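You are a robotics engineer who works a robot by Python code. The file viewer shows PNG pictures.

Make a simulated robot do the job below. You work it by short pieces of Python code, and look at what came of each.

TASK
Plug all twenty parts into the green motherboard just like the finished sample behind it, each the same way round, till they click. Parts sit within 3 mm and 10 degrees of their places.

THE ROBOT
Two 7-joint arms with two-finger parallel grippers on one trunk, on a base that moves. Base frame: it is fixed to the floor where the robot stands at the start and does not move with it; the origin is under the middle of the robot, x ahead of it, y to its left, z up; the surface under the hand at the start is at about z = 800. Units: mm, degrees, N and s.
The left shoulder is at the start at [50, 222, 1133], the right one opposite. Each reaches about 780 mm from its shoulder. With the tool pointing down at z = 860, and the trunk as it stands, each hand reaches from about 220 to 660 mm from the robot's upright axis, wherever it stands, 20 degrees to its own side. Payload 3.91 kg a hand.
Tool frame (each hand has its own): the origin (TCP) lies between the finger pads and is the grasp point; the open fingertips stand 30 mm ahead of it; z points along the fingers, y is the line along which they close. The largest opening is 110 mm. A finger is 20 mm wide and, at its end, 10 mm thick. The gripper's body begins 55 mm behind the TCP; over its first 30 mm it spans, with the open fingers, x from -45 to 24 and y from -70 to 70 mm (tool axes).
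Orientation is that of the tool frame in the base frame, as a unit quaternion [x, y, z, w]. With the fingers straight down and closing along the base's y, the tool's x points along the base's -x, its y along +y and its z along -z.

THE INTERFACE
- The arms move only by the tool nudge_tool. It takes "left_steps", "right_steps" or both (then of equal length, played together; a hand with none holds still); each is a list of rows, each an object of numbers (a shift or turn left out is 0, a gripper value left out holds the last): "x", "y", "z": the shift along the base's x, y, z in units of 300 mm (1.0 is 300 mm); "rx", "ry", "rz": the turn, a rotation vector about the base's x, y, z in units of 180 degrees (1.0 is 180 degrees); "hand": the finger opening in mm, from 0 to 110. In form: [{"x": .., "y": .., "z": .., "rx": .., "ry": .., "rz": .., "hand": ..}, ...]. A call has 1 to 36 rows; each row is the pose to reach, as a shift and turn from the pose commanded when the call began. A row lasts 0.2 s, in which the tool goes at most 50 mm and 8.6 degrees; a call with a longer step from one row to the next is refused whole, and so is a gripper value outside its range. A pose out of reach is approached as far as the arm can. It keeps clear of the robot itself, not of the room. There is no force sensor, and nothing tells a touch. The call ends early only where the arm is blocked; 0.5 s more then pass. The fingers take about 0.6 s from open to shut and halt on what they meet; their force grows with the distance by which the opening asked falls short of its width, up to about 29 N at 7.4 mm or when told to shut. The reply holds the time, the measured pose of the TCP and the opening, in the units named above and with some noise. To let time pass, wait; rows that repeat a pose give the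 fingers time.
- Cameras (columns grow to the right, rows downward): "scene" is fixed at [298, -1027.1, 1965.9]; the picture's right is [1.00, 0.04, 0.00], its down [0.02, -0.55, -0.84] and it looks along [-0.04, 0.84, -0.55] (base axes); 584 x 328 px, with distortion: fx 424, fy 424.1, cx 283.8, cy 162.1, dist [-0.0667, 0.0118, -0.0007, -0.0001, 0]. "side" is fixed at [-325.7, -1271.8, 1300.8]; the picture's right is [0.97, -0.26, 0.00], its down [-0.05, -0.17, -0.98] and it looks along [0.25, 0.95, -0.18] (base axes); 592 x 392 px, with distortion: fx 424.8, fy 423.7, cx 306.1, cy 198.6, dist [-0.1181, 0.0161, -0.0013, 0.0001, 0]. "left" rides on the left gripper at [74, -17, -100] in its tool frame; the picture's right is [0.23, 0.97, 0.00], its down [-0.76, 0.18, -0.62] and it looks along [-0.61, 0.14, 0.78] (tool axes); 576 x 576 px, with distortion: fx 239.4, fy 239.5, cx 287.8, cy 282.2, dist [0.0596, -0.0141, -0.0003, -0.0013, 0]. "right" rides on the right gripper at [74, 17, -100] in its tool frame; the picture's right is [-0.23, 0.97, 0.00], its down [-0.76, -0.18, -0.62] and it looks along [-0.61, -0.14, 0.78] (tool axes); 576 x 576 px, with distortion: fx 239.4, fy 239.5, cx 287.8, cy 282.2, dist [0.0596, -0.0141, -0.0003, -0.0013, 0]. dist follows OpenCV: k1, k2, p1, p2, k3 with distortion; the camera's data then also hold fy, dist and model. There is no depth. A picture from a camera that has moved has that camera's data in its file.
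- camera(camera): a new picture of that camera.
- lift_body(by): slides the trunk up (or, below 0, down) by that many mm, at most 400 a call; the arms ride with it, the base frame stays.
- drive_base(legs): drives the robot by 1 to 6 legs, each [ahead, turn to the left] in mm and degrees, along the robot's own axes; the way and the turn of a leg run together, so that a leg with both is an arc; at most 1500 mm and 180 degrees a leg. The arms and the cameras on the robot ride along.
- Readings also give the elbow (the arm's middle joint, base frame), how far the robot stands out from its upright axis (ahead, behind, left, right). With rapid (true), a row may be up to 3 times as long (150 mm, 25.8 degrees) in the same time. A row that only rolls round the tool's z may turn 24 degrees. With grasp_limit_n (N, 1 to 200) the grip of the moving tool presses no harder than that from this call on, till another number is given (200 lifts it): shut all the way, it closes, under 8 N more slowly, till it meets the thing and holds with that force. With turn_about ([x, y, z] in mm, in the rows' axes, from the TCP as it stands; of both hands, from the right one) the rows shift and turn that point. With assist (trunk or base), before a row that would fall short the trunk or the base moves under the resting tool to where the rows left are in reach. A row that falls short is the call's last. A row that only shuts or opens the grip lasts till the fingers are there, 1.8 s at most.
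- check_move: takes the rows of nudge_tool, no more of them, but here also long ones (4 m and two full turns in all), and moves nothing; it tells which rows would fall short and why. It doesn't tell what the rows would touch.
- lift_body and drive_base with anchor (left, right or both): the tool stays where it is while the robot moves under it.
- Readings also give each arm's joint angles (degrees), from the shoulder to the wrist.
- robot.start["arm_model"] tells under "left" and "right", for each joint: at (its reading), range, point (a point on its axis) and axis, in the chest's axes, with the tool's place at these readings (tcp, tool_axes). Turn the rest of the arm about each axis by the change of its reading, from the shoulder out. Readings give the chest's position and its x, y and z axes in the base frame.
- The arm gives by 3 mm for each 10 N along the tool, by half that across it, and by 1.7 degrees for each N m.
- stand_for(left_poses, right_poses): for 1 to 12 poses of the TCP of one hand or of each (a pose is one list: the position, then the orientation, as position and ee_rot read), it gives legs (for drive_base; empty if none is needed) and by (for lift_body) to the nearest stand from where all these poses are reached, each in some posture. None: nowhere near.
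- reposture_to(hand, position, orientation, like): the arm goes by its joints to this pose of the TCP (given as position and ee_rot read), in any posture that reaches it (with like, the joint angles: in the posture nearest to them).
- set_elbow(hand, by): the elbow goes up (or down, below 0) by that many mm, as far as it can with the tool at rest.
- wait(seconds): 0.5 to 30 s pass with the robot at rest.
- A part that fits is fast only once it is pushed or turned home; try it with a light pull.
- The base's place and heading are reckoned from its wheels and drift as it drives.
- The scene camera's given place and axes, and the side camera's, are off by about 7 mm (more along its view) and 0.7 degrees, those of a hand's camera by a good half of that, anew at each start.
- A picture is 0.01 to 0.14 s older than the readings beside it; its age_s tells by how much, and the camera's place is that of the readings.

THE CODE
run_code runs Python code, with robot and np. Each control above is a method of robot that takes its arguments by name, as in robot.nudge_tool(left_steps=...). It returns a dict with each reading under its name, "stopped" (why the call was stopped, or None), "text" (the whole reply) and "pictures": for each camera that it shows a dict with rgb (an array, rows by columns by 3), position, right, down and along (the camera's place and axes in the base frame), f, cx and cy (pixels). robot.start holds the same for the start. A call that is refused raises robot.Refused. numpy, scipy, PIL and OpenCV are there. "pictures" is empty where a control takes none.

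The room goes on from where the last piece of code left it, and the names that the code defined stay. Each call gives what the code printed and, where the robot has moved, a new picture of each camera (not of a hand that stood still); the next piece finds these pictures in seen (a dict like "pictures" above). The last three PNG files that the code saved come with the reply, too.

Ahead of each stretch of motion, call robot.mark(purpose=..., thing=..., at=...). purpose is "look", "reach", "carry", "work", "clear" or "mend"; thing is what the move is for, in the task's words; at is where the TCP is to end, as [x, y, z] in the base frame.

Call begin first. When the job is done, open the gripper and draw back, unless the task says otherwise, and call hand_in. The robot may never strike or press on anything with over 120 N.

Request:
begin()

```text
The code runs in /workdir/runs/start0.
clock: 0.0
left_position: [349.3, 306.6, 1085.2]
left_ee_rot: [-0.001, 1.0, 0.0, 0.0]
left_finger_gap: 110.1
left_joint angles: [-17.4, 120.7, 31.6, 116.6, 120.9, -86.5, 38.7]
left_elbow: [113.1, 473.0, 1280.7]
right_position: [403.0, -31.9, 1150.0]
right_ee_rot: [0.0, 1.0, 0.001, 0.0]
right_finger_gap: 109.8
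right_joint angles: [106.2, 15.8, -70.9, 87.7, -74.0, 113.4, -102.2]
right_elbow: [330.5, -286.3, 1219.9]
trunk travel left (down, up): [-375.0, 107.0]
robot x, y, heading: [2.0, 1.0, 0.2]
stands out: [447.0, 293.0, 547.0, 351.0]
chest position: [0.6, -1.2, 1132.0]
chest axes: [[1.0, 0.0, 0.0], [0.0, 1.0, 0.0], [0.0, 0.0, 1.0]]
at 0 s; pictures: scene, right, left, side
```

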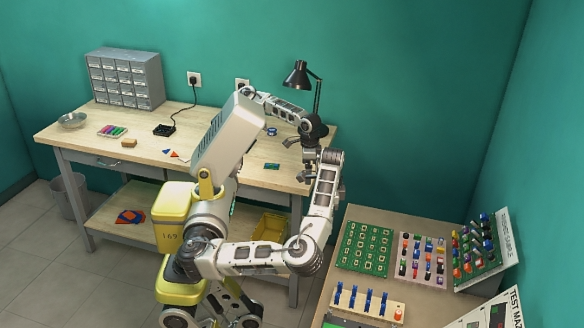

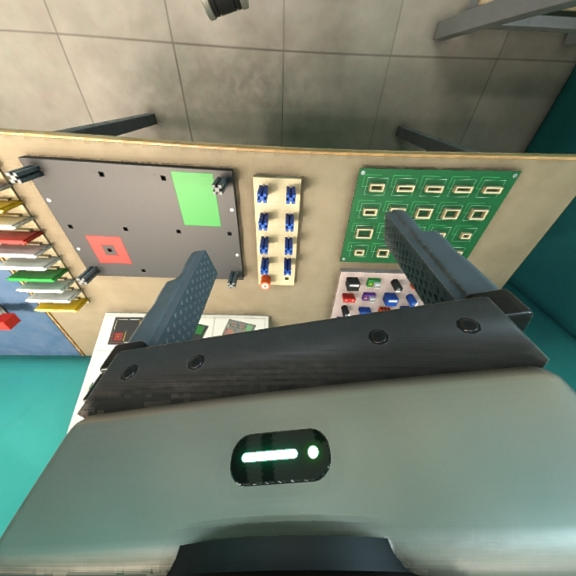

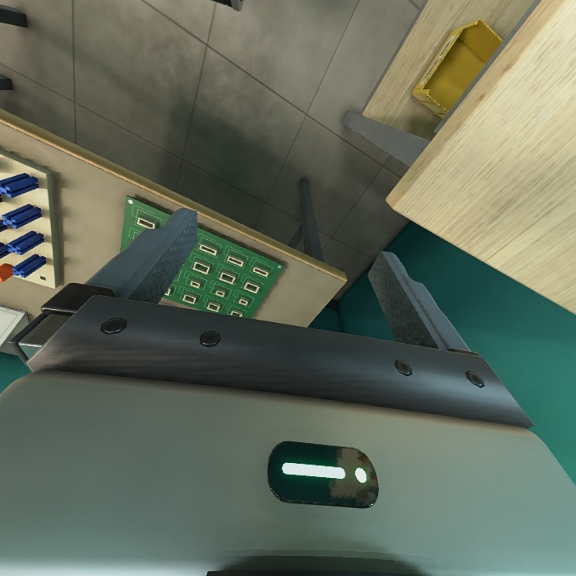

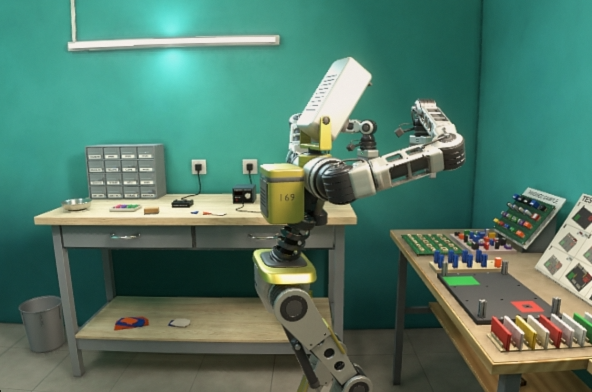

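```python
import cv2, os
from PIL import Image
print(robot.start.keys())
P=robot.start['pictures']
for k,v in P.items():
    print(k,{a:(b if a!='rgb' else b.shape) for a,b in v.items()})
def crop(img,x0,y0,x1,y1,s,name):
    c=img[y0:y1,x0:x1]
    c=cv2.resize(c,None,fx=s,fy=s,interpolation=cv2.INTER_CUBIC)
    Image.fromarray(c).save(name)
crop(P['scene']['rgb'],320,190,530,310,6,'a.png')
crop(P['right']['rgb'],320,150,530,330,6,'b.png')
crop(P['side']['rgb'],380,170,592,300,6,'c.png')
print(robot.start['arm_model'])
print(robot.start['text'])
```

```text
dict_keys(['stopped', 'text', 'clock', 'left_position', 'left_ee_rot', 'left_finger_gap', 'left_joint angles', 'left_elbow', 'right_position', 'right_ee_rot', 'right_finger_gap', 'right_joint angles', 'right_elbow', 'trunk travel left (down, up)', 'robot x, y, heading', 'stands out', 'chest position', 'chest axes', 'pictures', 'arm_model'])
scene {'position': array([  298. , -1027.1,  1965.9]), 'right': array([0.9991, 0.0421, 0.    ]), 'down': array([ 0.023 , -0.5453, -0.8379]), 'along': array([-0.0353,  0.8372, -0.5458]), 'f': 424.0, 'cx': 283.8, 'cy': 162.1, 'fy': 424.1, 'dist': array([-0.0667,  0.0118, -0.0007, -0.0001,  0.    ]), 'model': 'radial', 'age_s': 0.058, 'rgb': (328, 584, 3)}
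right {'position': array([ 327.9,  -15.8, 1250.1]), 'right': array([ 2.271e-01,  9.739e-01, -7.000e-04]), 'down': array([ 0.7621, -0.1772,  0.6228]), 'along': array([ 0.6064, -0.1419, -0.7825]), 'f': 239.4, 'cx': 287.8, 'cy': 282.2, 'fy': 239.5, 'dist': array([ 0.0596, -0.0141, -0.0003, -0.0013,  0.    ]), 'model': 'radial', 'age_s': 0.019, 'rgb': (576, 576, 3)}
left {'position': array([ 276.1,  289.6, 1186.3]), 'right': array([-2.278e-01,  9.737e-01, -5.000e-04]), 'down': array([0.7618, 0.1787, 0.6226]), 'along': array([ 0.6063,  0.1414, -0.7826]), 'f': 239.4, 'cx': 287.8, 'cy': 282.2, 'fy': 239.5, 'dist': array([ 0.0596, -0.0141, -0.0003, -0.0013,  0.    ]), 'model': 'radial', 'age_s': 0.047, 'rgb': (576, 576, 3)}
side {'position': array([ -325.7, -1271.8,  1300.8]), 'right': array([ 0.9659, -0.2588,  0.    ]), 'down': array([-0.0453, -0.1692, -0.9845]), 'along': array([ 0.2548,  0.951 , -0.1751]), 'f': 424.8, 'cx': 306.1, 'cy': 198.6, 'fy': 423.7, 'dist': array([-1.181e-01,  1.610e-02, -1.300e-03,  1.000e-04,  0.000e+00]), 'model': 'radial', 'age_s': 0.032, 'rgb': (392, 592, 3)}
{'left': {'at': [-17.41, 120.68, 31.61, 116.55, 120.95, -86.51, 38.75], 'range': [[-66.0, 170.0], [-23.0, 147.0], [-147.0, 147.0], [2.0, 144.0], [-164.0, 164.0], [-115.0, 115.0], [-172.0, 172.0]], 'point': [[50.0, 157.8, 0.0], [50.0, 222.2, 0.0], [63.6, 299.0, 43.5], [114.4, 472.8, 148.4], [197.4, 428.4, 153.1], [350.0, 306.2, 141.2], [350.1, 306.2, 86.2]], 'axis': [[0.0, -1.0, 0.0], [0.9542, 0.0, -0.2992], [-0.1527, -0.86, -0.4869], [0.281, 0.4345, -0.8557], [-0.7793, 0.6237, 0.0608], [-0.6249, -0.7807, -0.0007], [-0.0005, -0.0004, 1.0]], 'slides': [False, False, False, False, False, False, False], 'tcp': [350.1, 306.3, -48.8], 'tool_axes': [[-1.0, -0.0013, -0.0005], [-0.0013, 1.0, 0.0004], [0.0005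, 0.0004, -1.0]]}, 'right': {'at': [106.2, 15.81, -70.89, 87.66, -74.04, 113.37, -102.16], 'range': [[-66.0, 170.0], [-23.0, 147.0], [-147.0, 147.0], [2.0, 144.0], [-164.0, 164.0], [-115.0, 115.0], [-172.0, 172.0]], 'point': [[50.0, -157.8, 0.0], [50.0, -222.2, 0.0], [132.5, -246.6, 24.0], [328.1, -285.1, 87.6], [364.3, -208.6, 129.2], [402.2, -32.9, 206.9], [402.2, -32.9, 151.9]], 'axis': [[0.0, -1.0, 0.0], [0.2789, 0.0, -0.9603], [0.924, -0.2724, 0.2684], [-0.3492, -0.315, 0.8825], [0.1935, 0.8973, 0.3968], [-0.9775, 0.2108, 0.0001], [0.0, 0.0001, -1.0]], 'slides': [False, False, False, False, False, False, False], 'tcp': [402.2, -32.9, 16.9], 'tool_axes': [[-1.0, 0.0002, 0.0], [0.0002, 1.0, 0.0001], [0.0, 0.0001, -1.0]]}}
clock: 0.0
left_position: [349.3, 306.6, 1085.2]
left_ee_rot: [-0.001, 1.0, 0.0, 0.0]
left_finger_gap: 110.1
left_joint angles: [-17.4, 120.7, 31.6, 116.6, 120.9, -86.5, 38.7]
left_elbow: [113.1, 473.0, 1280.7]
right_position: [403.0, -31.9, 1150.0]
right_ee_rot: [0.0, 1.0, 0.001, 0.0]
right_finger_gap: 109.8
right_joint angles: [106.2, 15.8, -70.9, 87.7, -74.0, 113.4, -102.2]
right_elbow: [330.5, -286.3, 1219.9]
trunk travel left (down, up): [-375.0, 107.0]
robot x, y, heading: [2.0, 1.0, 0.2]
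stands out: [447.0, 293.0, 547.0, 351.0]
chest position: [0.6, -1.2, 1132.0]
chest axes: [[1.0, 0.0, 0.0], [0.0, 1.0, 0.0], [0.0, 0.0, 1.0]]
at 0 s; pictures: a.png, b.png, c.png
```

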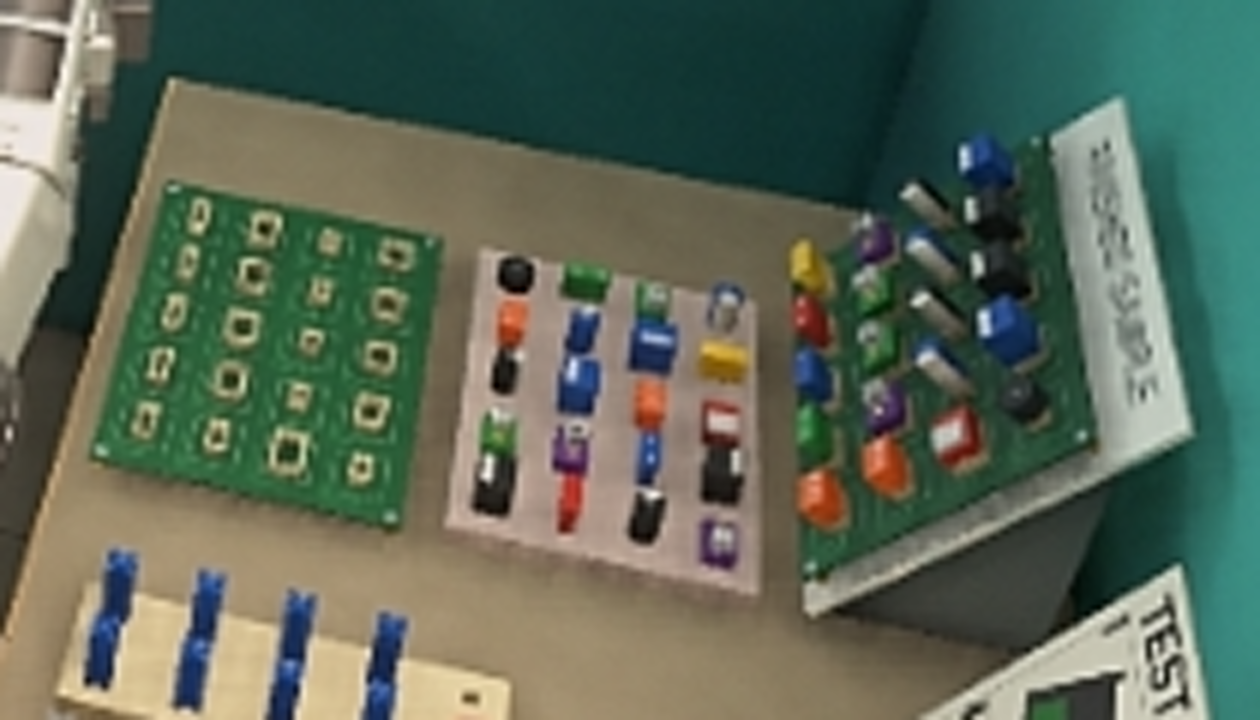

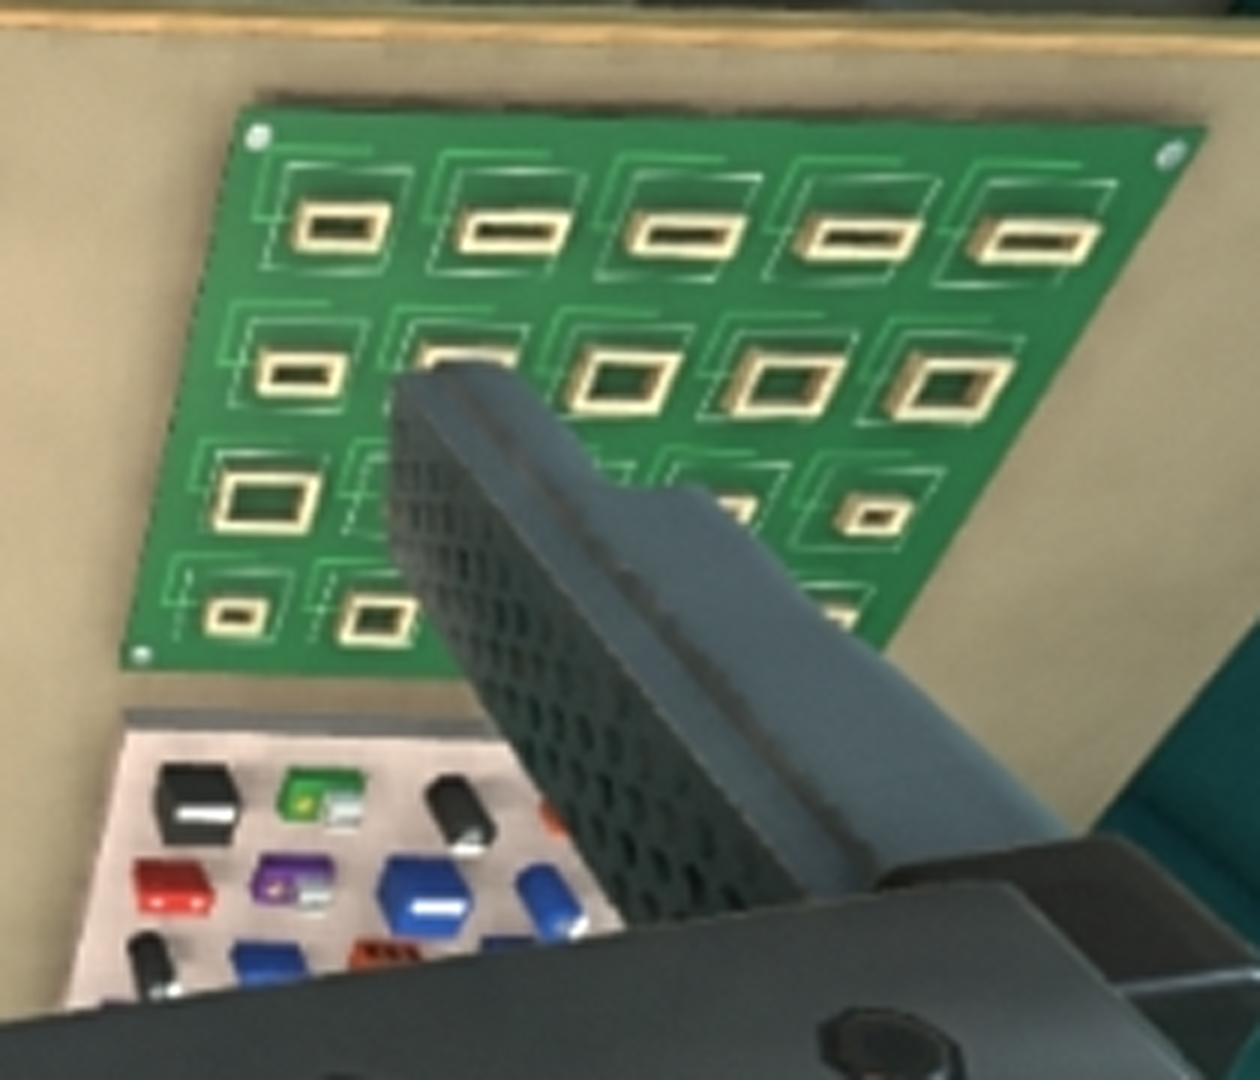

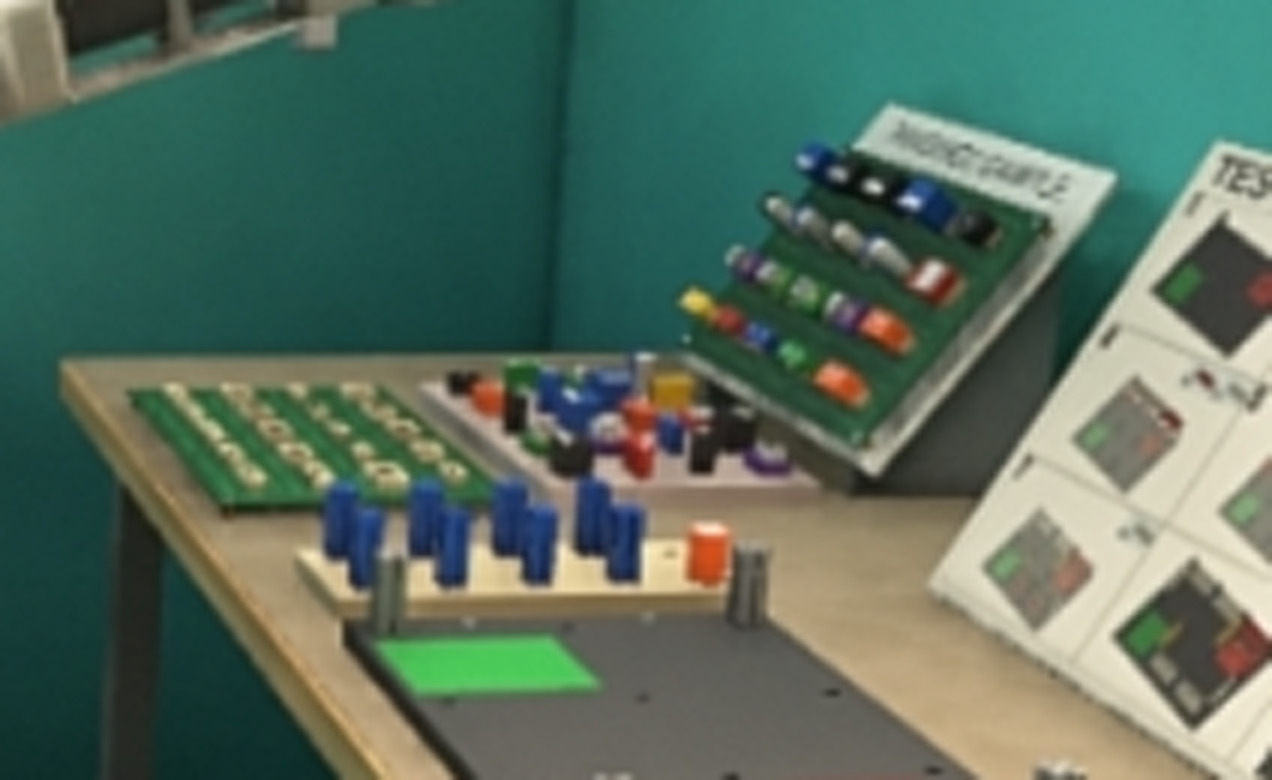

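```python
from scipy.spatial.transform import Rotation as Rot
from scipy.optimize import least_squares
def KD(p):
    return np.array([[p['f'],0,p['cx']],[0,p.get('fy',p['f']),p['cy']],[0,0,1.]]), np.array(p['dist'],float)
def camR(p):
    return np.array([p['right'],p['down'],p['along']],float).T  # cam->base
def ray(p,uv):
    K,D=KD(p)
    n=cv2.undistortPointsIter(np.array(uv,float).reshape(-1,1,2),K,D,None,None,(3,50,1e-9)).reshape(-1,2)
    d=np.c_[n,np.ones(len(n))]@camR(p).T
    return d/np.linalg.norm(d,axis=1)[:,None]
def onz(p,uv,z):
    d=ray(p,uv); o=np.array(p['position'],float)
    return o+d*((z-o[2])/d[:,2])[:,None]
def proj(p,X):
    K,D=KD(p); X=np.array(X,float).reshape(-1,3)
    Xc=(X-p['position'])@camR(p)
    return cv2.projectPoints(Xc,np.zeros(3),np.zeros(3),K,D)[0].reshape(-1,2)
def tri(obs):
    A=np.zeros((3,3));b=np.zeros(3)
    for p,uv in obs:
        d=ray(p,uv)[0];M=np.eye(3)-np.outer(d,d);A+=M;b+=M@p['position']
    X=np.linalg.solve(A,b)
    return X,[np.round(proj(p,X)[0]-uv,1) for p,uv in obs]
np.set_printoptions(precision=2,suppress=True,linewidth=160)
def c2(x0,y0,s,u,v): return np.array([x0+(u+.5)/s-.5,y0+(v+.5)/s-.5])
S=lambda u,v:c2(320,190,6,u,v); R_=lambda u,v:c2(320,150,6,u,v); Sd=lambda u,v:c2(380,170,6,u,v)
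print('screw near right',tri([(P['scene'],S(101,452)),(P['right'],R_(258,136)),(P['left'],np.array([130.5,202.]))]))
print('screw near left',tri([(P['scene'],S(173,189)),(P['right'],R_(1171,154)),(P['left'],np.array([279,267.]))]))
print('screw far right',tri([(P['scene'],S(390,517)),(P['right'],R_(141,655))]))
print('tray near right',tri([(P['scene'],S(446,524)),(P['right'],R_(127,730))]))
for n,uv in dict(tray_nl=(482,248),tray_fl=(758,300),tray_fr=(760,594),tray_nr=(446,524)).items(): print(n,onz(P['scene'],S(*uv),815))
print('sample br',tri([(P['scene'],S(812,570)),(P['side'],Sd(858,437))]))
print('sample tr',tri([(P['scene'],S(1082,436)),(P['side'],Sd(1036,225))]))
print('sample plate tr',tri([(P['scene'],S(1194,435)),(P['side'],Sd(1115,173))]))
print('sample plate tl',tri([(P['scene'],S(1120,98)),(P['side'],Sd(890,102))]))
print('table near left',tri([(P['scene'],S(172,78)),(P['side'],Sd(62,362)),(P['left'],np.array([347,275.]))]))
print('bench corner',tri([(P['scene'],np.array([311,186.])),(P['left'],np.array([387,200.]))]))
crop(P['left']['rgb'],100,180,360,330,5,'b.png')
```

```text
screw near right (array([460.49,  81.08, 804.65]), [array([ 4. , -1.9]), array([-1.8, -3.6]), array([-1.3, -6.9])])
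screw near left (array([524.13, 326.49, 809.92]), [array([ 3.5, -2.3]), array([ 0.7, -4.8]), array([-2.1, -5.5])])
screw far right (array([623.  ,  31.77, 807.37]), [array([ 2.2, -1.9]), array([-2.7, -4. ])])
tray near right (array([653.67,  23.69, 810.91]), [array([ 1.9, -1.9]), array([-2.5, -3.5])])
tray_nl [[709.32 253.39 815.  ]]
tray_fl [[882.09 208.66 815.  ]]
tray_fr [[817.02 -36.91 815.  ]]
tray_nr [[644.09  11.13 815.  ]]
sample br (array([822.12, -69.89, 875.99]), [array([-0.5, -0.5]), array([0.5, 0.2])])
sample tr (array([ 925.55,  -92.76, 1007.36]), [array([-0.6, -0.6]), array([0.6, 0.2])])
sample plate tr (array([ 959.08, -121.72, 1041.97]), [array([-1.4, -1.3]), array([1.4, 0.5])])
sample plate tl (array([1024.56,  140.8 , 1045.47]), [array([-0.8, -0.7]), array([0.8, 0.3])])
table near left (array([526.03, 455.37, 809.74]), [array([ 1.4, -2.9]), array([-2.2,  1.7]), array([-5.7, -0.2])])
bench corner (array([351.27, 428.87, 898.26]), [array([-0.2,  0.1]), array([-0.2,  0.9])])
at 0 s; pictures: b.png
```

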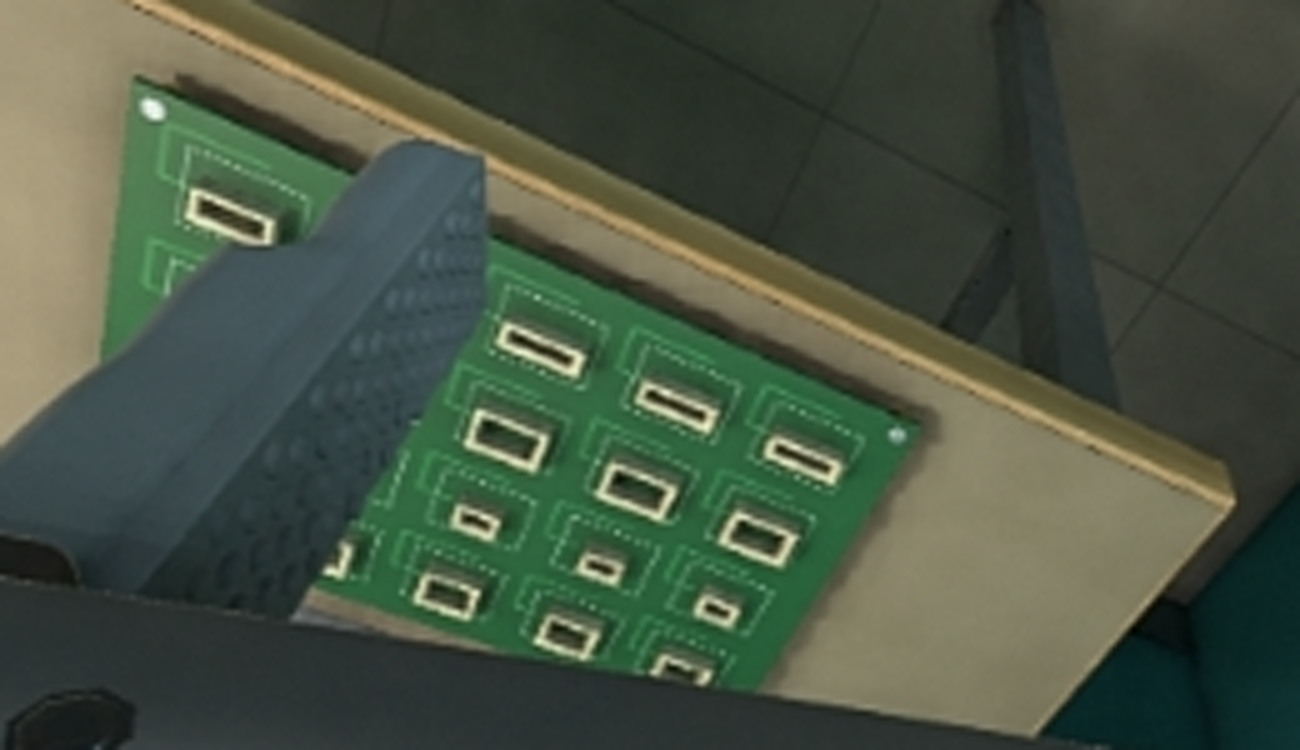

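```python
import time
crop(P['side']['rgb'],220,40,500,392,3,'a.png')
crop(P['scene']['rgb'],130,60,420,328,4,'b.png')
def ony(p,uv,y):
    d=ray(p,uv); o=np.array(p['position'],float)
    return o+d*((y-o[1])/d[:,1])[:,None]
for uv in [(316,275),(326,215),(368,385),(254,255),(340,345)]:
    print(uv,ony(P['side'],uv,-60))
th=np.radians(-14.5);U=np.array([np.cos(th),np.sin(th),0]);V=np.array([-np.sin(th),np.cos(th),0])
def Rtool(yaw,tilt=0):
    return Rot.from_euler('z',yaw,degrees=True)*Rot.from_euler('y',-tilt,degrees=True)*Rot.from_quat([0,1,0,0])
poses=[]
for (u,v) in [(780,200),(780,400),(445,220),(445,420)]:
    for yw in (-90,0,90):
        poses.append(list(u*U+v*V+[0,0,850])+list(Rtool(yw-14.5).as_quat()))
print(robot.stand_for(left_poses=poses))
print(robot.stand_for(right_poses=poses))
```

```text
(316, 275) [[ 31.1  -60.   832.34]]
(326, 215) [[  62.04  -60.   1023.65]]
(368, 385) [[223.81 -60.   400.88]]
(254, 255) [[-161.94  -60.    913.69]]
(340, 345) [[115.84 -60.   575.64]]
{'stopped': None, 'text': 'legs: [[0.0, 33.7], [270.4, 0.0], [0.0, -93.7]]\nby: -300.0', 'legs': [[0.0, 33.7], [270.4, 0.0], [0.0, -93.7]], 'by': -300.0, 'pictures': {}}
{'stopped': None, 'text': 'legs: [[0.0, 33.7], [270.4, 0.0], [0.0, 56.3]]\nby: -300.0', 'legs': [[0.0, 33.7], [270.4, 0.0], [0.0, 56.3]], 'by': -300.0, 'pictures': {}}
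at 0 s; pictures: scene, side, a.png, b.png
```

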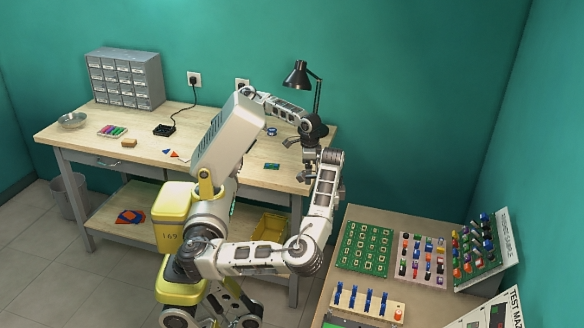

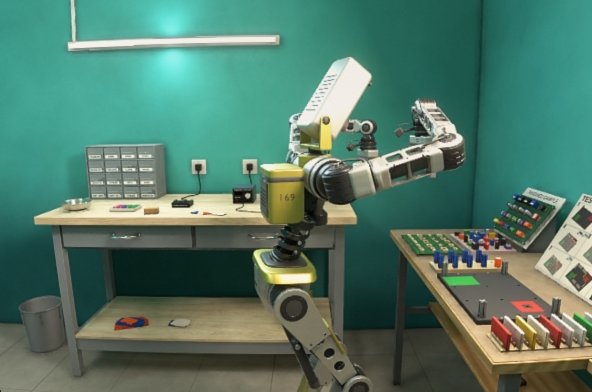

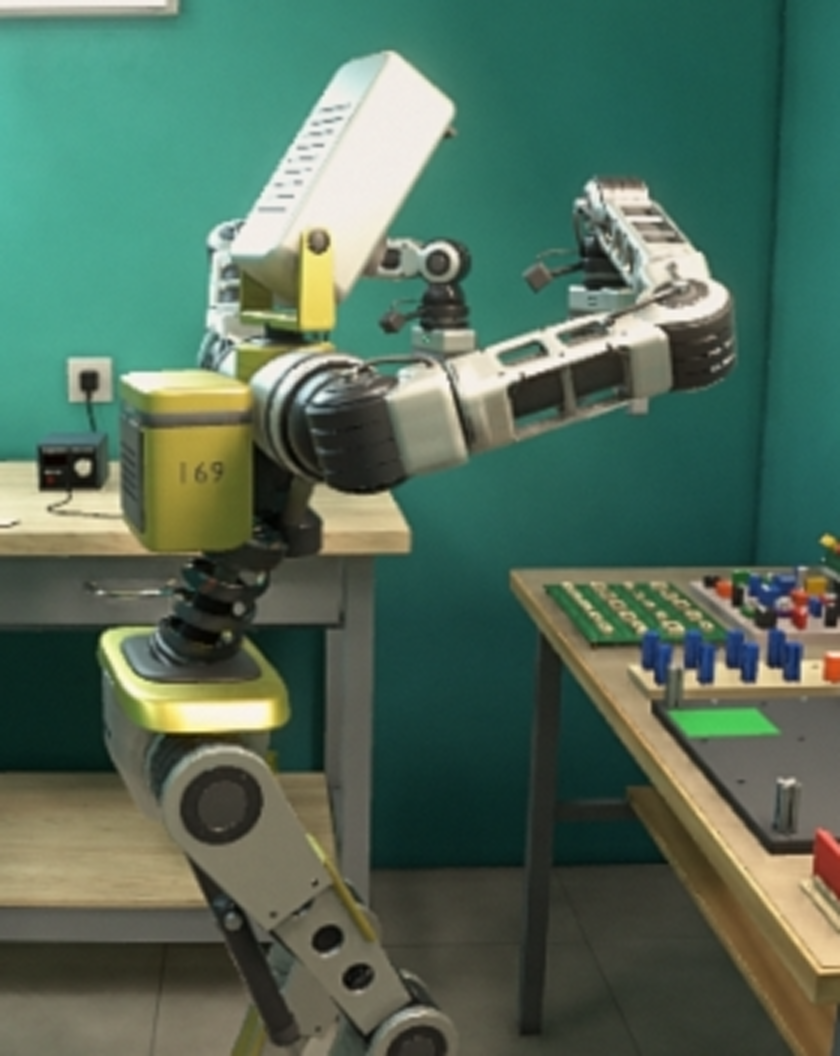

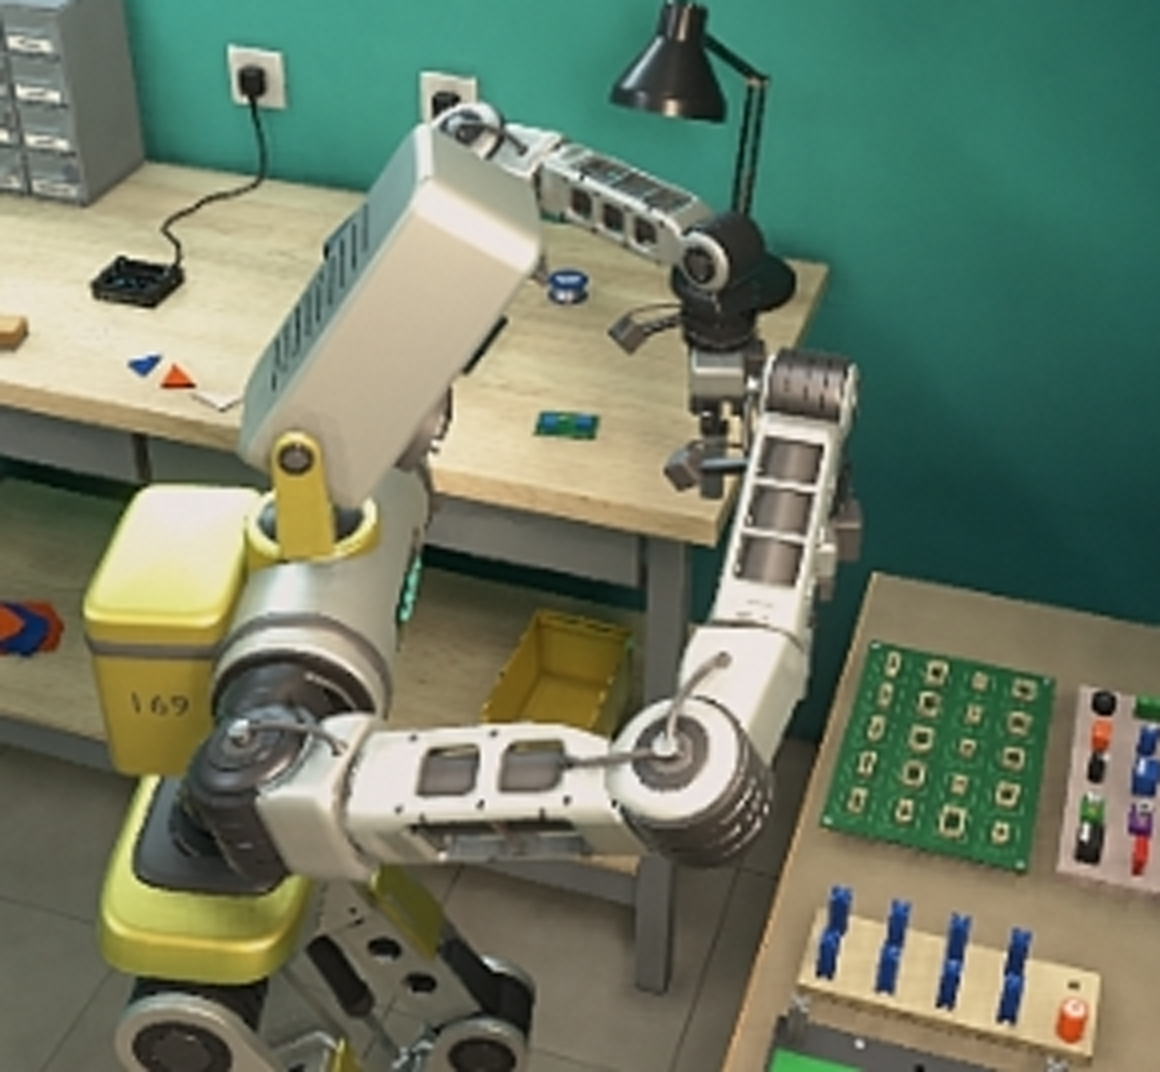

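```python
AM=robot.start['arm_model']
def fk(q,side='left',pts=False):
    m=AM[side];T=np.eye(4);out=[]
    for i in range(7):
        a=np.array(m['axis'][i]);a=a/np.linalg.norm(a);p=np.array(m['point'][i])
        out.append(T[:3,:3]@p+T[:3,3])
        R=Rot.from_rotvec(a*np.radians(q[i]-m['at'][i])).as_matrix()
        Ti=np.eye(4);Ti[:3,:3]=R;Ti[:3,3]=p-R@p;T=T@Ti
    pos=T[:3,:3]@m['tcp']+T[:3,3];R=T[:3,:3]@np.array(m['tool_axes']).T
    return (pos,R,out) if pts else (pos,R)
def rows_from(p0,R0,poses,hands=None):
    rows=[]
    for i,(p,R) in enumerate(poses):
        d=(np.array(p)-p0)/300;rv=(R*R0.inv()).as_rotvec()/np.pi
        r=dict(x=float(d[0]),y=float(d[1]),z=float(d[2]),rx=float(rv[0]),ry=float(rv[1]),rz=float(rv[2]))
        if hands is not None and hands[i] is not None: r['hand']=float(hands[i])
        rows.append(r)
    return rows
p0=np.array(robot.start['left_position']);R0=Rot.from_quat(robot.start['left_ee_rot'])
def teststand(L,turn,lift):
    t=np.radians(turn);b=np.array([L/t*np.sin(t),L/t*(1-np.cos(t)),lift]);Rb=Rot.from_euler('z',turn,degrees=True)
    seq=[(620,310,950,0),(785,400,845,0),(785,400,900,90),(785,400,845,-90),(785,190,845,0),(785,190,845,90),(785,190,845,-90),(445,220,890,0),(445,220,835,90),(445,220,890,-90),(445,425,835,0),(445,425,890,90),(445,425,835,-90)]
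    res=[]
    poses=[(Rb.inv().apply(u*U+v*V+[0,0,z]-b),Rb.inv()*Rtool(yw-14.5)) for u,v,z,yw in seq]
    full=[]
    for i,s in enumerate(poses):
        if i and abs(seq[i][3]-seq[i-1][3])>100: full.append((s[0],Rb.inv()*Rtool(-14.5)))
        full.append(s)
    for k in range(0,len(full)-1,4):
        try:
            r=robot.check_move(left_steps=rows_from(p0,R0,[full[0]]+full[k+1:k+5]))
            res.append(r['text'])
        except robot.Refused as e: res.append('REF '+str(e))
    return b,res
for c in [(170,-30,0),(190,-30,40),(170,-40,40)]:
    b,res=teststand(*c);print(c,b)
    for r in res: print('   ',r.replace('\n',' | '))
```

```text
(170, -30, 0) [162.34 -43.5    0.  ]
    left hand would fall short: row 2, 3, 4, 5 (row 2: joint 1 at its end (1 is at the shoulder); short by 26.0 mm and 0.0 degrees; another posture of the arm reaches the last pose; with assist the robot looks for a place from which the rows are in reach)
    left hand would fall short: row 2, 3, 4, 5 (row 2: joint 1, 2 at its end (1 is at the shoulder); short by 28.0 mm and 0.0 degrees; another posture of the arm reaches the last pose; with assist the robot looks for a place from which the rows are in reach)
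    left hand would fall short: row 2, 3, 4, 5 (row 2: joint 4 at its end (1 is at the shoulder); short by 48.0 mm and 0.0 degrees; the last pose is in reach with the trunk moved by 100.0 mm; with assist the robot looks for a place from which the rows are in reach)
    every row is in reach
(190, -30, 40) [181.44 -48.62  40.  ]
    left hand would fall short: row 2, 3, 4, 5 (row 2: joint 1, 5 at its end (1 is at the shoulder); short by 33.0 mm and 0.0 degrees; another posture of the arm reaches the last pose; with assist the robot looks for a place from which the rows are in reach)
    left hand would fall short: row 2, 3, 4, 5 (row 2: joint 1, 2 at its end (1 is at the shoulder); short by 41.0 mm and 0.0 degrees; another posture of the arm reaches the last pose; with assist the robot looks for a place from which the rows are in reach)
    left hand would fall short: row 2, 3, 4, 5 (row 2: joint 4 at its end (1 is at the shoulder); short by 57.0 mm and 0.0 degrees; the last pose is in reach with the trunk moved by 100.0 mm; with assist the robot looks for a place from which the rows are in reach)
    every row is in reach
(170, -40, 40) [156.52 -56.97  40.  ]
    every row is in reach
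    every row is in reach
    left hand would fall short: row 2, 3, 4, 5 (row 2: joint 4 at its end (1 is at the shoulder); short by 58.0 mm and 0.0 degrees; the last pose is in reach with the trunk moved by 100.0 mm; with assist the robot looks for a place from which the rows are in reach)
    every row is in reach
at 0 s; pictures: scene, side
```

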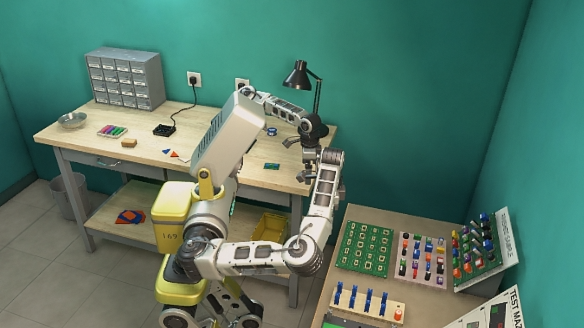

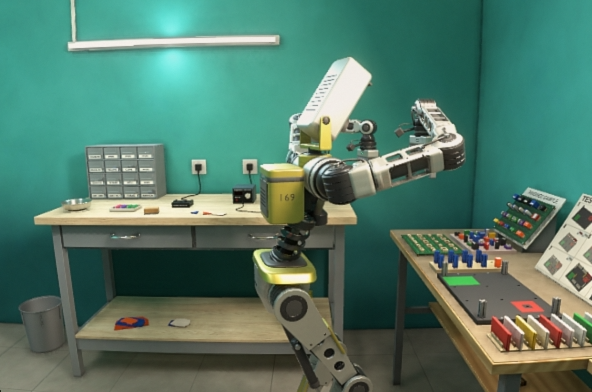

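```python
def uvz(X): X=np.array(X).reshape(-1,3); return np.c_[X@U,X@V,X[:,2]]
print('screws right cam',uvz(onz(P['right'],[R_(258,136),R_(1171,154),R_(141,655)],812)))
print('screws scene',uvz(onz(P['scene'],[S(101,452),S(173,189),S(390,517),S(432,241)],812)))
print('screws left',uvz(onz(P['left'],[[130.2,201.5],[279,266.6]],812)))
print('sock scene',uvz(onz(P['scene'],[S(146,420),S(199,216),S(361,468),S(395,254)],816)))
print('parts scene',uvz(onz(P['scene'],[S(494,487),S(515,275),S(719,545),S(727,310)],825)))
print('parts right',uvz(onz(P['right'],[R_(195,800),R_(172,885)],825)))
lim=np.array(AM['left']['range'])
def ik(p,R,q0,elbow_pref=None):
    def f(q):
        pp,RR,pts=fk(q,pts=True)
        mid=lim.mean(1);half=(lim[:,1]-lim[:,0])/2
        return np.r_[pp-p,Rot.from_matrix(RR@R.as_matrix().T).as_rotvec()*300,0.6*((q-mid)/half)**3]
    r=least_squares(f,q0,bounds=(lim[:,0],lim[:,1]))
    return r.x,np.linalg.norm(r.fun[:6]),fk(r.x,pts=True)[2][3]
def teststand2(L,turn,lift):
    t=np.radians(turn);b=np.array([L/t*np.sin(t),L/t*(1-np.cos(t)),lift+1132]);Rb=Rot.from_euler('z',turn,degrees=True)
    print('stand',b)
    for u,v,z in [(620,310,950),(785,400,840),(785,200,840),(447,220,890),(447,270,890),(447,220,835),(447,425,835)]:
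        q,e,el=ik(Rb.inv().apply(u*U+v*V+[0,0,z]-b),Rb.inv()*Rtool(-14.5),[110,30,-90,80,90,-90,0])
        print((u,v,z),q.round(0),round(e,1),(Rb.apply(el)+b).round(0))
teststand2(225,-8,50)
teststand2(205,-14.5,50)
for j in (2,144): 
    pts=fk([0,0,0,j,0,0,0],pts=True)[2];print(j,np.linalg.norm(pts[5]-pts[1]))
```

```text
screws right cam [[429.23 195.88 812.  ]
 [432.61 449.01 812.  ]
 [602.29 192.92 812.  ]]
screws scene [[413.81 173.57 812.  ]
 [414.43 426.68 812.  ]
 [588.45 171.07 812.  ]
 [590.54 423.93 812.  ]]
screws left [[430.74 199.01 812.  ]
 [432.87 455.23 812.  ]]
sock scene [[435.69 203.74 816.  ]
 [436.45 399.65 816.  ]
 [567.39 201.48 816.  ]
 [567.8  399.31 816.  ]]
parts scene [[645.18 199.72 825.  ]
 [645.38 390.86 825.  ]
 [775.15 190.55 825.  ]
 [779.93 395.88 825.  ]]
parts right [[658.17 220.39 825.  ]
 [701.35 219.54 825.  ]]
stand [ 224.27  -15.68 1182.  ]
(620, 310, 950) [ 88.  52. -95. 107.  87. -84.  49.] 0.0 [ 531.  391. 1173.]
(785, 400, 840) [ 71.  21. -74.  30.  74. -79.   1.] 0.0 [ 585.  249. 1093.]
(785, 200, 840) [ 72.   6. -83.  40.  75. -79.  27.] 0.0 [ 587.  170. 1090.]
(447, 220, 890) [  73.   50. -100.  142.   64.  -84.   87.] 0.0 [ 528.  385. 1117.]
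(447, 270, 890) [ 65.  64. -92. 143.  64. -84.  74.] 0.0 [ 475.  434. 1119.]
(447, 220, 835) [ 57.  50. -97. 135.  53. -84.  82.] 0.0 [ 506.  386. 1068.]
(447, 425, 835) [ 17.  87. -52. 126.  66. -64.  37.] 0.0 [ 366.  488. 1158.]
stand [ 202.82  -25.8  1182.  ]
(620, 310, 950) [ 85.  63. -92. 108.  86. -85.  46.] 0.0 [ 520.  385. 1168.]
(785, 400, 840) [ 69.  30. -73.  32.  75. -78.   0.] 0.0 [ 584.  244. 1094.]
(785, 200, 840) [ 71.  17. -83.  45.  76. -79.  29.] 0.0 [ 591.  175. 1091.]
(447, 220, 890) [ 66.  62. -94. 144.  63. -85.  83.] 0.0 [ 508.  387. 1117.]
(447, 270, 890) [ 54.  75. -81. 144.  64. -82.  70.] 0.0 [ 454.  430. 1128.]
(447, 220, 835) [ 50.  60. -89. 137.  52. -82.  80.] 0.0 [ 493.  385. 1077.]
(447, 425, 835) [ 11.  98. -53. 125.  70. -52.  38.] 0.0 [ 388.  463. 1209.]
2 586.165572349278
144 219.21741421359266
at 0 s; pictures: none, as the robot has not moved
```

```python
def onv(p,uv,v):
    d=ray(p,uv); o=np.array(p['position'],float)
    return o+d*((v-o@V)/(d@V))[:,None]
for uv in [(430,303),(398,330),(391,232)]: print(uvz(onv(P['side'],uv,540)))
def teststand3(b,turn):
    Rb=Rot.from_euler('z',turn,degrees=True)
    for u,v,z,yw,tl in [(620,310,1000,0,0),(795,418,848,0,0),(795,215,848,0,0),(795,215,848,90,0),(795,418,848,-90,0),(452,225,890,0,0),(452,275,890,0,0),(452,275,890,-90,0),(452,225,848,90,0),(452,425,890,0,0),(760,310,1040,0,25)]:
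        q,e,el=ik(Rb.inv().apply(u*U+v*V+[0,0,z]-b),Rb.inv()*Rtool(yw-14.5,tl),[110,30,-90,80,90,-90,0])
        print((u,v,z,yw,tl),q.round(0),round(e,1),(Rb.apply(el)+b).round(0))
teststand3(np.array([233,9,1132+90]),-14.5)
print(uvz([[822,-70,876],[925,-93,1007],[959,-122,1042],[1024,141,1045]]))
print(Rtool(0,25).as_matrix())
```

```text
[[606.02 540.   466.47]]
[[459.43 540.   329.28]]
[[403.62 540.   816.57]]
(620, 310, 1000, 0, 0) [ 89.  59. -95. 115.  87. -85.  56.] 0.0 [ 562.  408. 1216.]
(795, 418, 848, 0, 0) [ 65.  31. -73.  37.  74. -75.   5.] 0.0 [ 607.  281. 1116.]
(795, 215, 848, 0, 0) [ 67.  14. -81.  44.  72. -76.  31.] 0.0 [ 613.  193. 1111.]
(795, 215, 848, 90, 0) [ 66.  13. -78.  44.  69. -78. 120.] 0.0 [ 611.  193. 1106.]
(795, 418, 848, -90, 0) [ 65.  31. -74.  37.  74. -75. -85.] 0.0 [ 607.  282. 1116.]
(452, 225, 890, 0, 0) [ 59.  52. -97. 140.  53. -85.  91.] 0.0 [ 556.  384. 1116.]
(452, 275, 890, 0, 0) [ 49.  65. -87. 142.  52. -83.  79.] 0.0 [ 508.  438. 1129.]
(452, 275, 890, -90, 0) [ 50.  65. -88. 142.  52. -83. -11.] 0.0 [ 509.  437. 1130.]
(452, 225, 848, 90, 0) [   5.   40.  -47.  134.   31. -104.  151.] 0.0 [414. 377. 986.]
(452, 425, 890, 0, 0) [ 10.  98. -51. 134.  64. -56.  48.] 0.0 [ 419.  497. 1248.]
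(760, 310, 1040, 0, 25) [ 85.  52. -85. 100.  68. -75.  50.] 0.0 [ 585.  376. 1205.]
[[ 813.34  138.04  876.  ]
 [ 918.82  141.56 1007.  ]
 [ 959.    122.   1042.  ]
 [ 956.08  392.9  1045.  ]]
[[-0.91  0.    0.42]
 [ 0.    1.    0.  ]
 [-0.42  0.   -0.91]]
at 0 s; pictures: none, as the robot has not moved
```

```python
import pickle
LOG=[]
def st(r):
    return {k:v for k,v in r.items() if k not in('pictures','text','arm_model')}
robot.mark(purpose='reach',thing='parts and green motherboard',at=[646,218,1175])
r=robot.drive_base(legs=[[110,12],[125,-26.5]])
print(r['text'])
r=robot.lift_body(by=90)
print(r['text'])
last=r
```

```text
clock: 3.0
left_position: [651.4, 219.4, 1083.9]
left_ee_rot: [0.123, 0.992, 0.0, 0.001]
left_finger_gap: 110.1
left_joint angles: [-17.4, 120.7, 31.6, 116.6, 121.0, -86.5, 38.8]
left_elbow: [463.5, 440.0, 1282.1]
right_position: [617.8, -122.1, 1151.0]
right_ee_rot: [0.124, 0.992, 0.0, 0.0]
right_finger_gap: 109.8
right_joint angles: [106.2, 15.8, -70.9, 87.7, -74.0, 113.4, -102.1]
right_elbow: [483.1, -349.7, 1220.4]
trunk travel left (down, up): [-375.0, 107.0]
robot x, y, heading: [233.9, 4.7, -13.9]
stands out: [447.0, 293.0, 547.0, 351.0]
chest position: [235.0, 10.0, 1133.6]
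chest axes: [[0.9693, -0.2458, 0.0001], [0.2458, 0.9693, -0.0001], [-0.0001, 0.0001, 1.0]]
clock: 4.7
left_position: [650.7, 218.2, 1172.7]
left_ee_rot: [0.123, 0.992, 0.0, 0.001]
left_finger_gap: 110.1
left_joint angles: [-17.3, 120.8, 31.4, 116.5, 121.1, -86.4, 38.7]
left_elbow: [464.7, 437.3, 1370.2]
right_position: [618.7, -122.5, 1239.4]
right_ee_rot: [0.125, 0.992, -0.001, 0.0]
right_finger_gap: 109.8
right_joint angles: [106.3, 15.9, -71.0, 87.6, -73.9, 113.3, -102.2]
right_elbow: [482.5, -349.0, 1307.5]
trunk travel left (down, up): [-465.0, 17.0]
robot x, y, heading: [234.1, 4.7, -13.9]
stands out: [447.0, 293.0, 547.0, 352.0]
chest position: [236.0, 7.6, 1222.8]
chest axes: [[0.9693, -0.246, -0.0002], [0.246, 0.9693, -0.0001], [0.0002, 0.0, 1.0]]
at 5 s; pictures: scene, right, left, side
```

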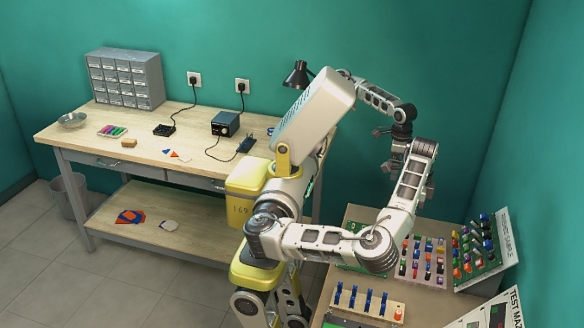

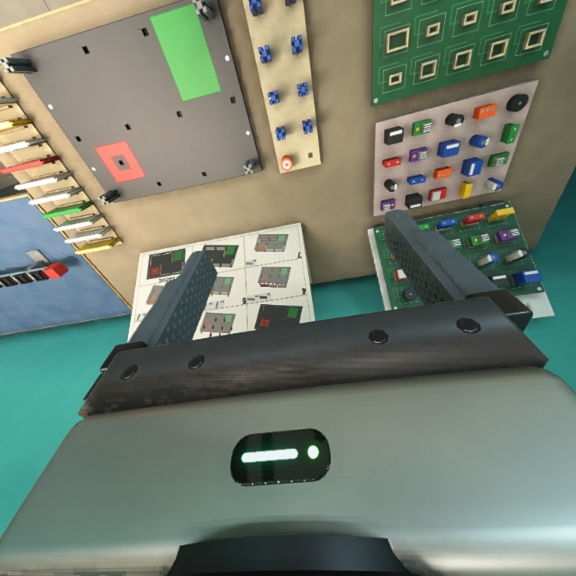

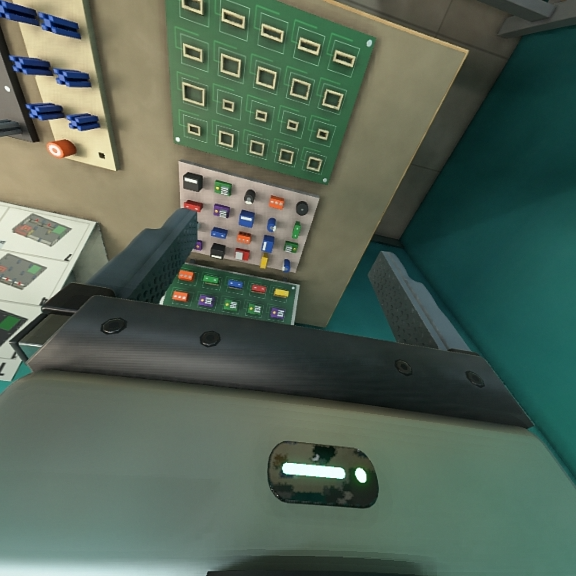

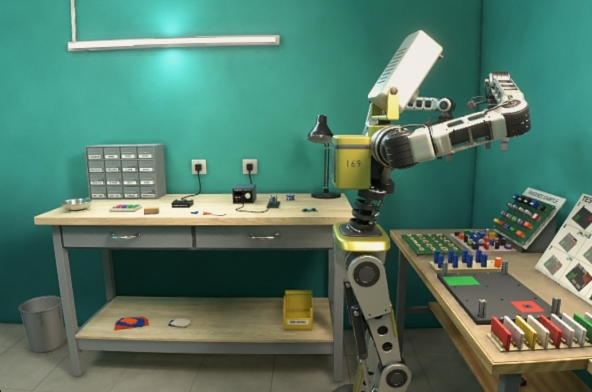

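```python
t0=time.time()
r=robot.camera(camera='left');print(r.keys(),r['text'],time.time()-t0)
rs=[robot.camera(camera='left') for i in range(12)]
print(np.array([x['pictures']['left']['position'] for x in rs]))
print(np.array([x['pictures']['left']['along'] for x in rs])*1000)
ims=np.array([x['pictures']['left']['rgb'] for x in rs]).astype(float)
print(ims.std(0).mean(),time.time()-t0)
m=ims.mean(0).round().astype(np.uint8)
crop(m,160,150,330,330,7,'a.png')
```

```text
dict_keys(['stopped', 'text', 'taken', 'pictures']) taken 1.161102533340454
[[ 575.2  221.2 1273.9]
 [ 575.2  221.2 1273.9]
 [ 575.2  221.2 1273.9]
 [ 575.2  221.2 1273.9]
 [ 575.2  221.2 1273.9]
 [ 575.2  221.2 1273.9]
 [ 575.2  221.2 1273.9]
 [ 575.2  221.2 1273.9]
 [ 575.2  221.2 1273.9]
 [ 575.2  221.2 1273.9]
 [ 575.2  221.2 1273.9]
 [ 575.2  221.2 1273.9]]
[[ 622.3  -11.5 -782.8]
 [ 622.3  -11.5 -782.8]
 [ 622.3  -11.5 -782.8]
 [ 622.3  -11.5 -782.8]
 [ 622.3  -11.5 -782.8]
 [ 622.3  -11.5 -782.8]
 [ 622.3  -11.5 -782.8]
 [ 622.3  -11.5 -782.8]
 [ 622.3  -11.5 -782.8]
 [ 622.3  -11.5 -782.8]
 [ 622.3  -11.5 -782.8]
 [ 622.3  -11.5 -782.8]]
3.7552128436435424 8.393633365631104
at 5 s; pictures: a.png
```

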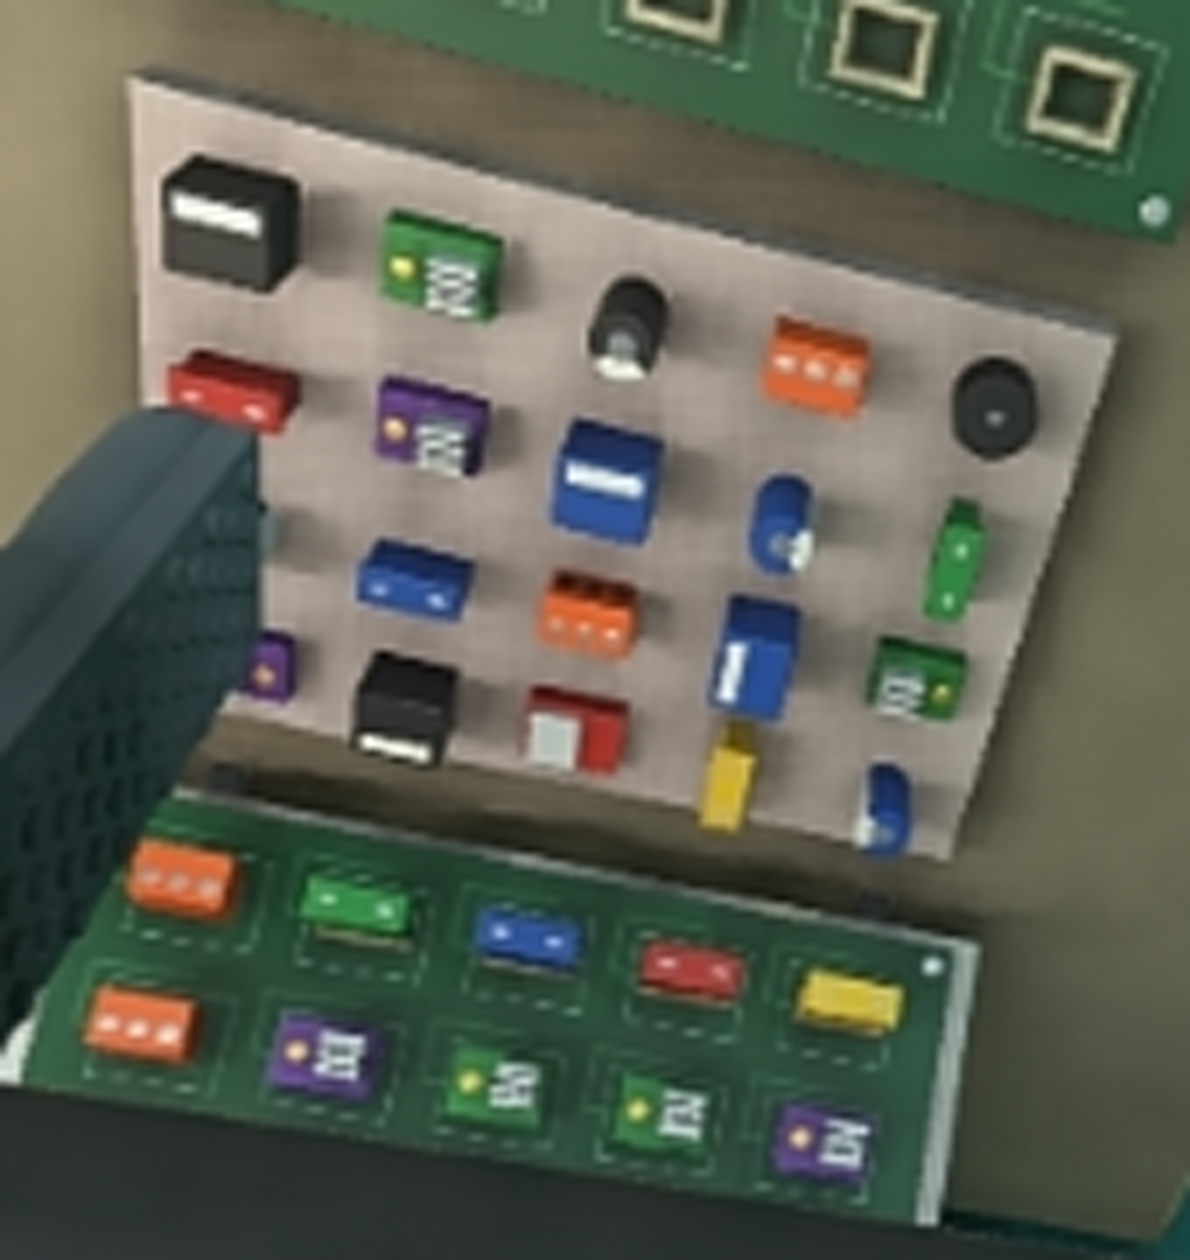

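```python
SN={}
def snap(name,cam='left',n=6):
    ps=[robot.camera(camera=cam)['pictures'][cam] for i in range(n)]
    p=dict(ps[-1]);im=np.mean([q['rgb'] for q in ps],0)
    p['rgb']=im.round().astype(np.uint8);p['im']=im.astype(np.float32);p['read']=st(last)
    SN[name]=p
    pickle.dump(p,open(f'snap_{name}.pkl','wb'))
    return p
L0=P['left'];SN['start']=L0
L1=snap('L1','left',10);R1=snap('R1','right',12)
crop(R1['rgb'],360,70,560,330,6,'a.png')
crop(L1['rgb'],150,0,390,200,6,'b.png')
SC=snap('SC','scene',12);SI=snap('SI','side',12)
crop(SI['rgb'],440,175,580,265,10,'c.png')
```

```text
at 5 s; pictures: a.png, b.png, c.png
```

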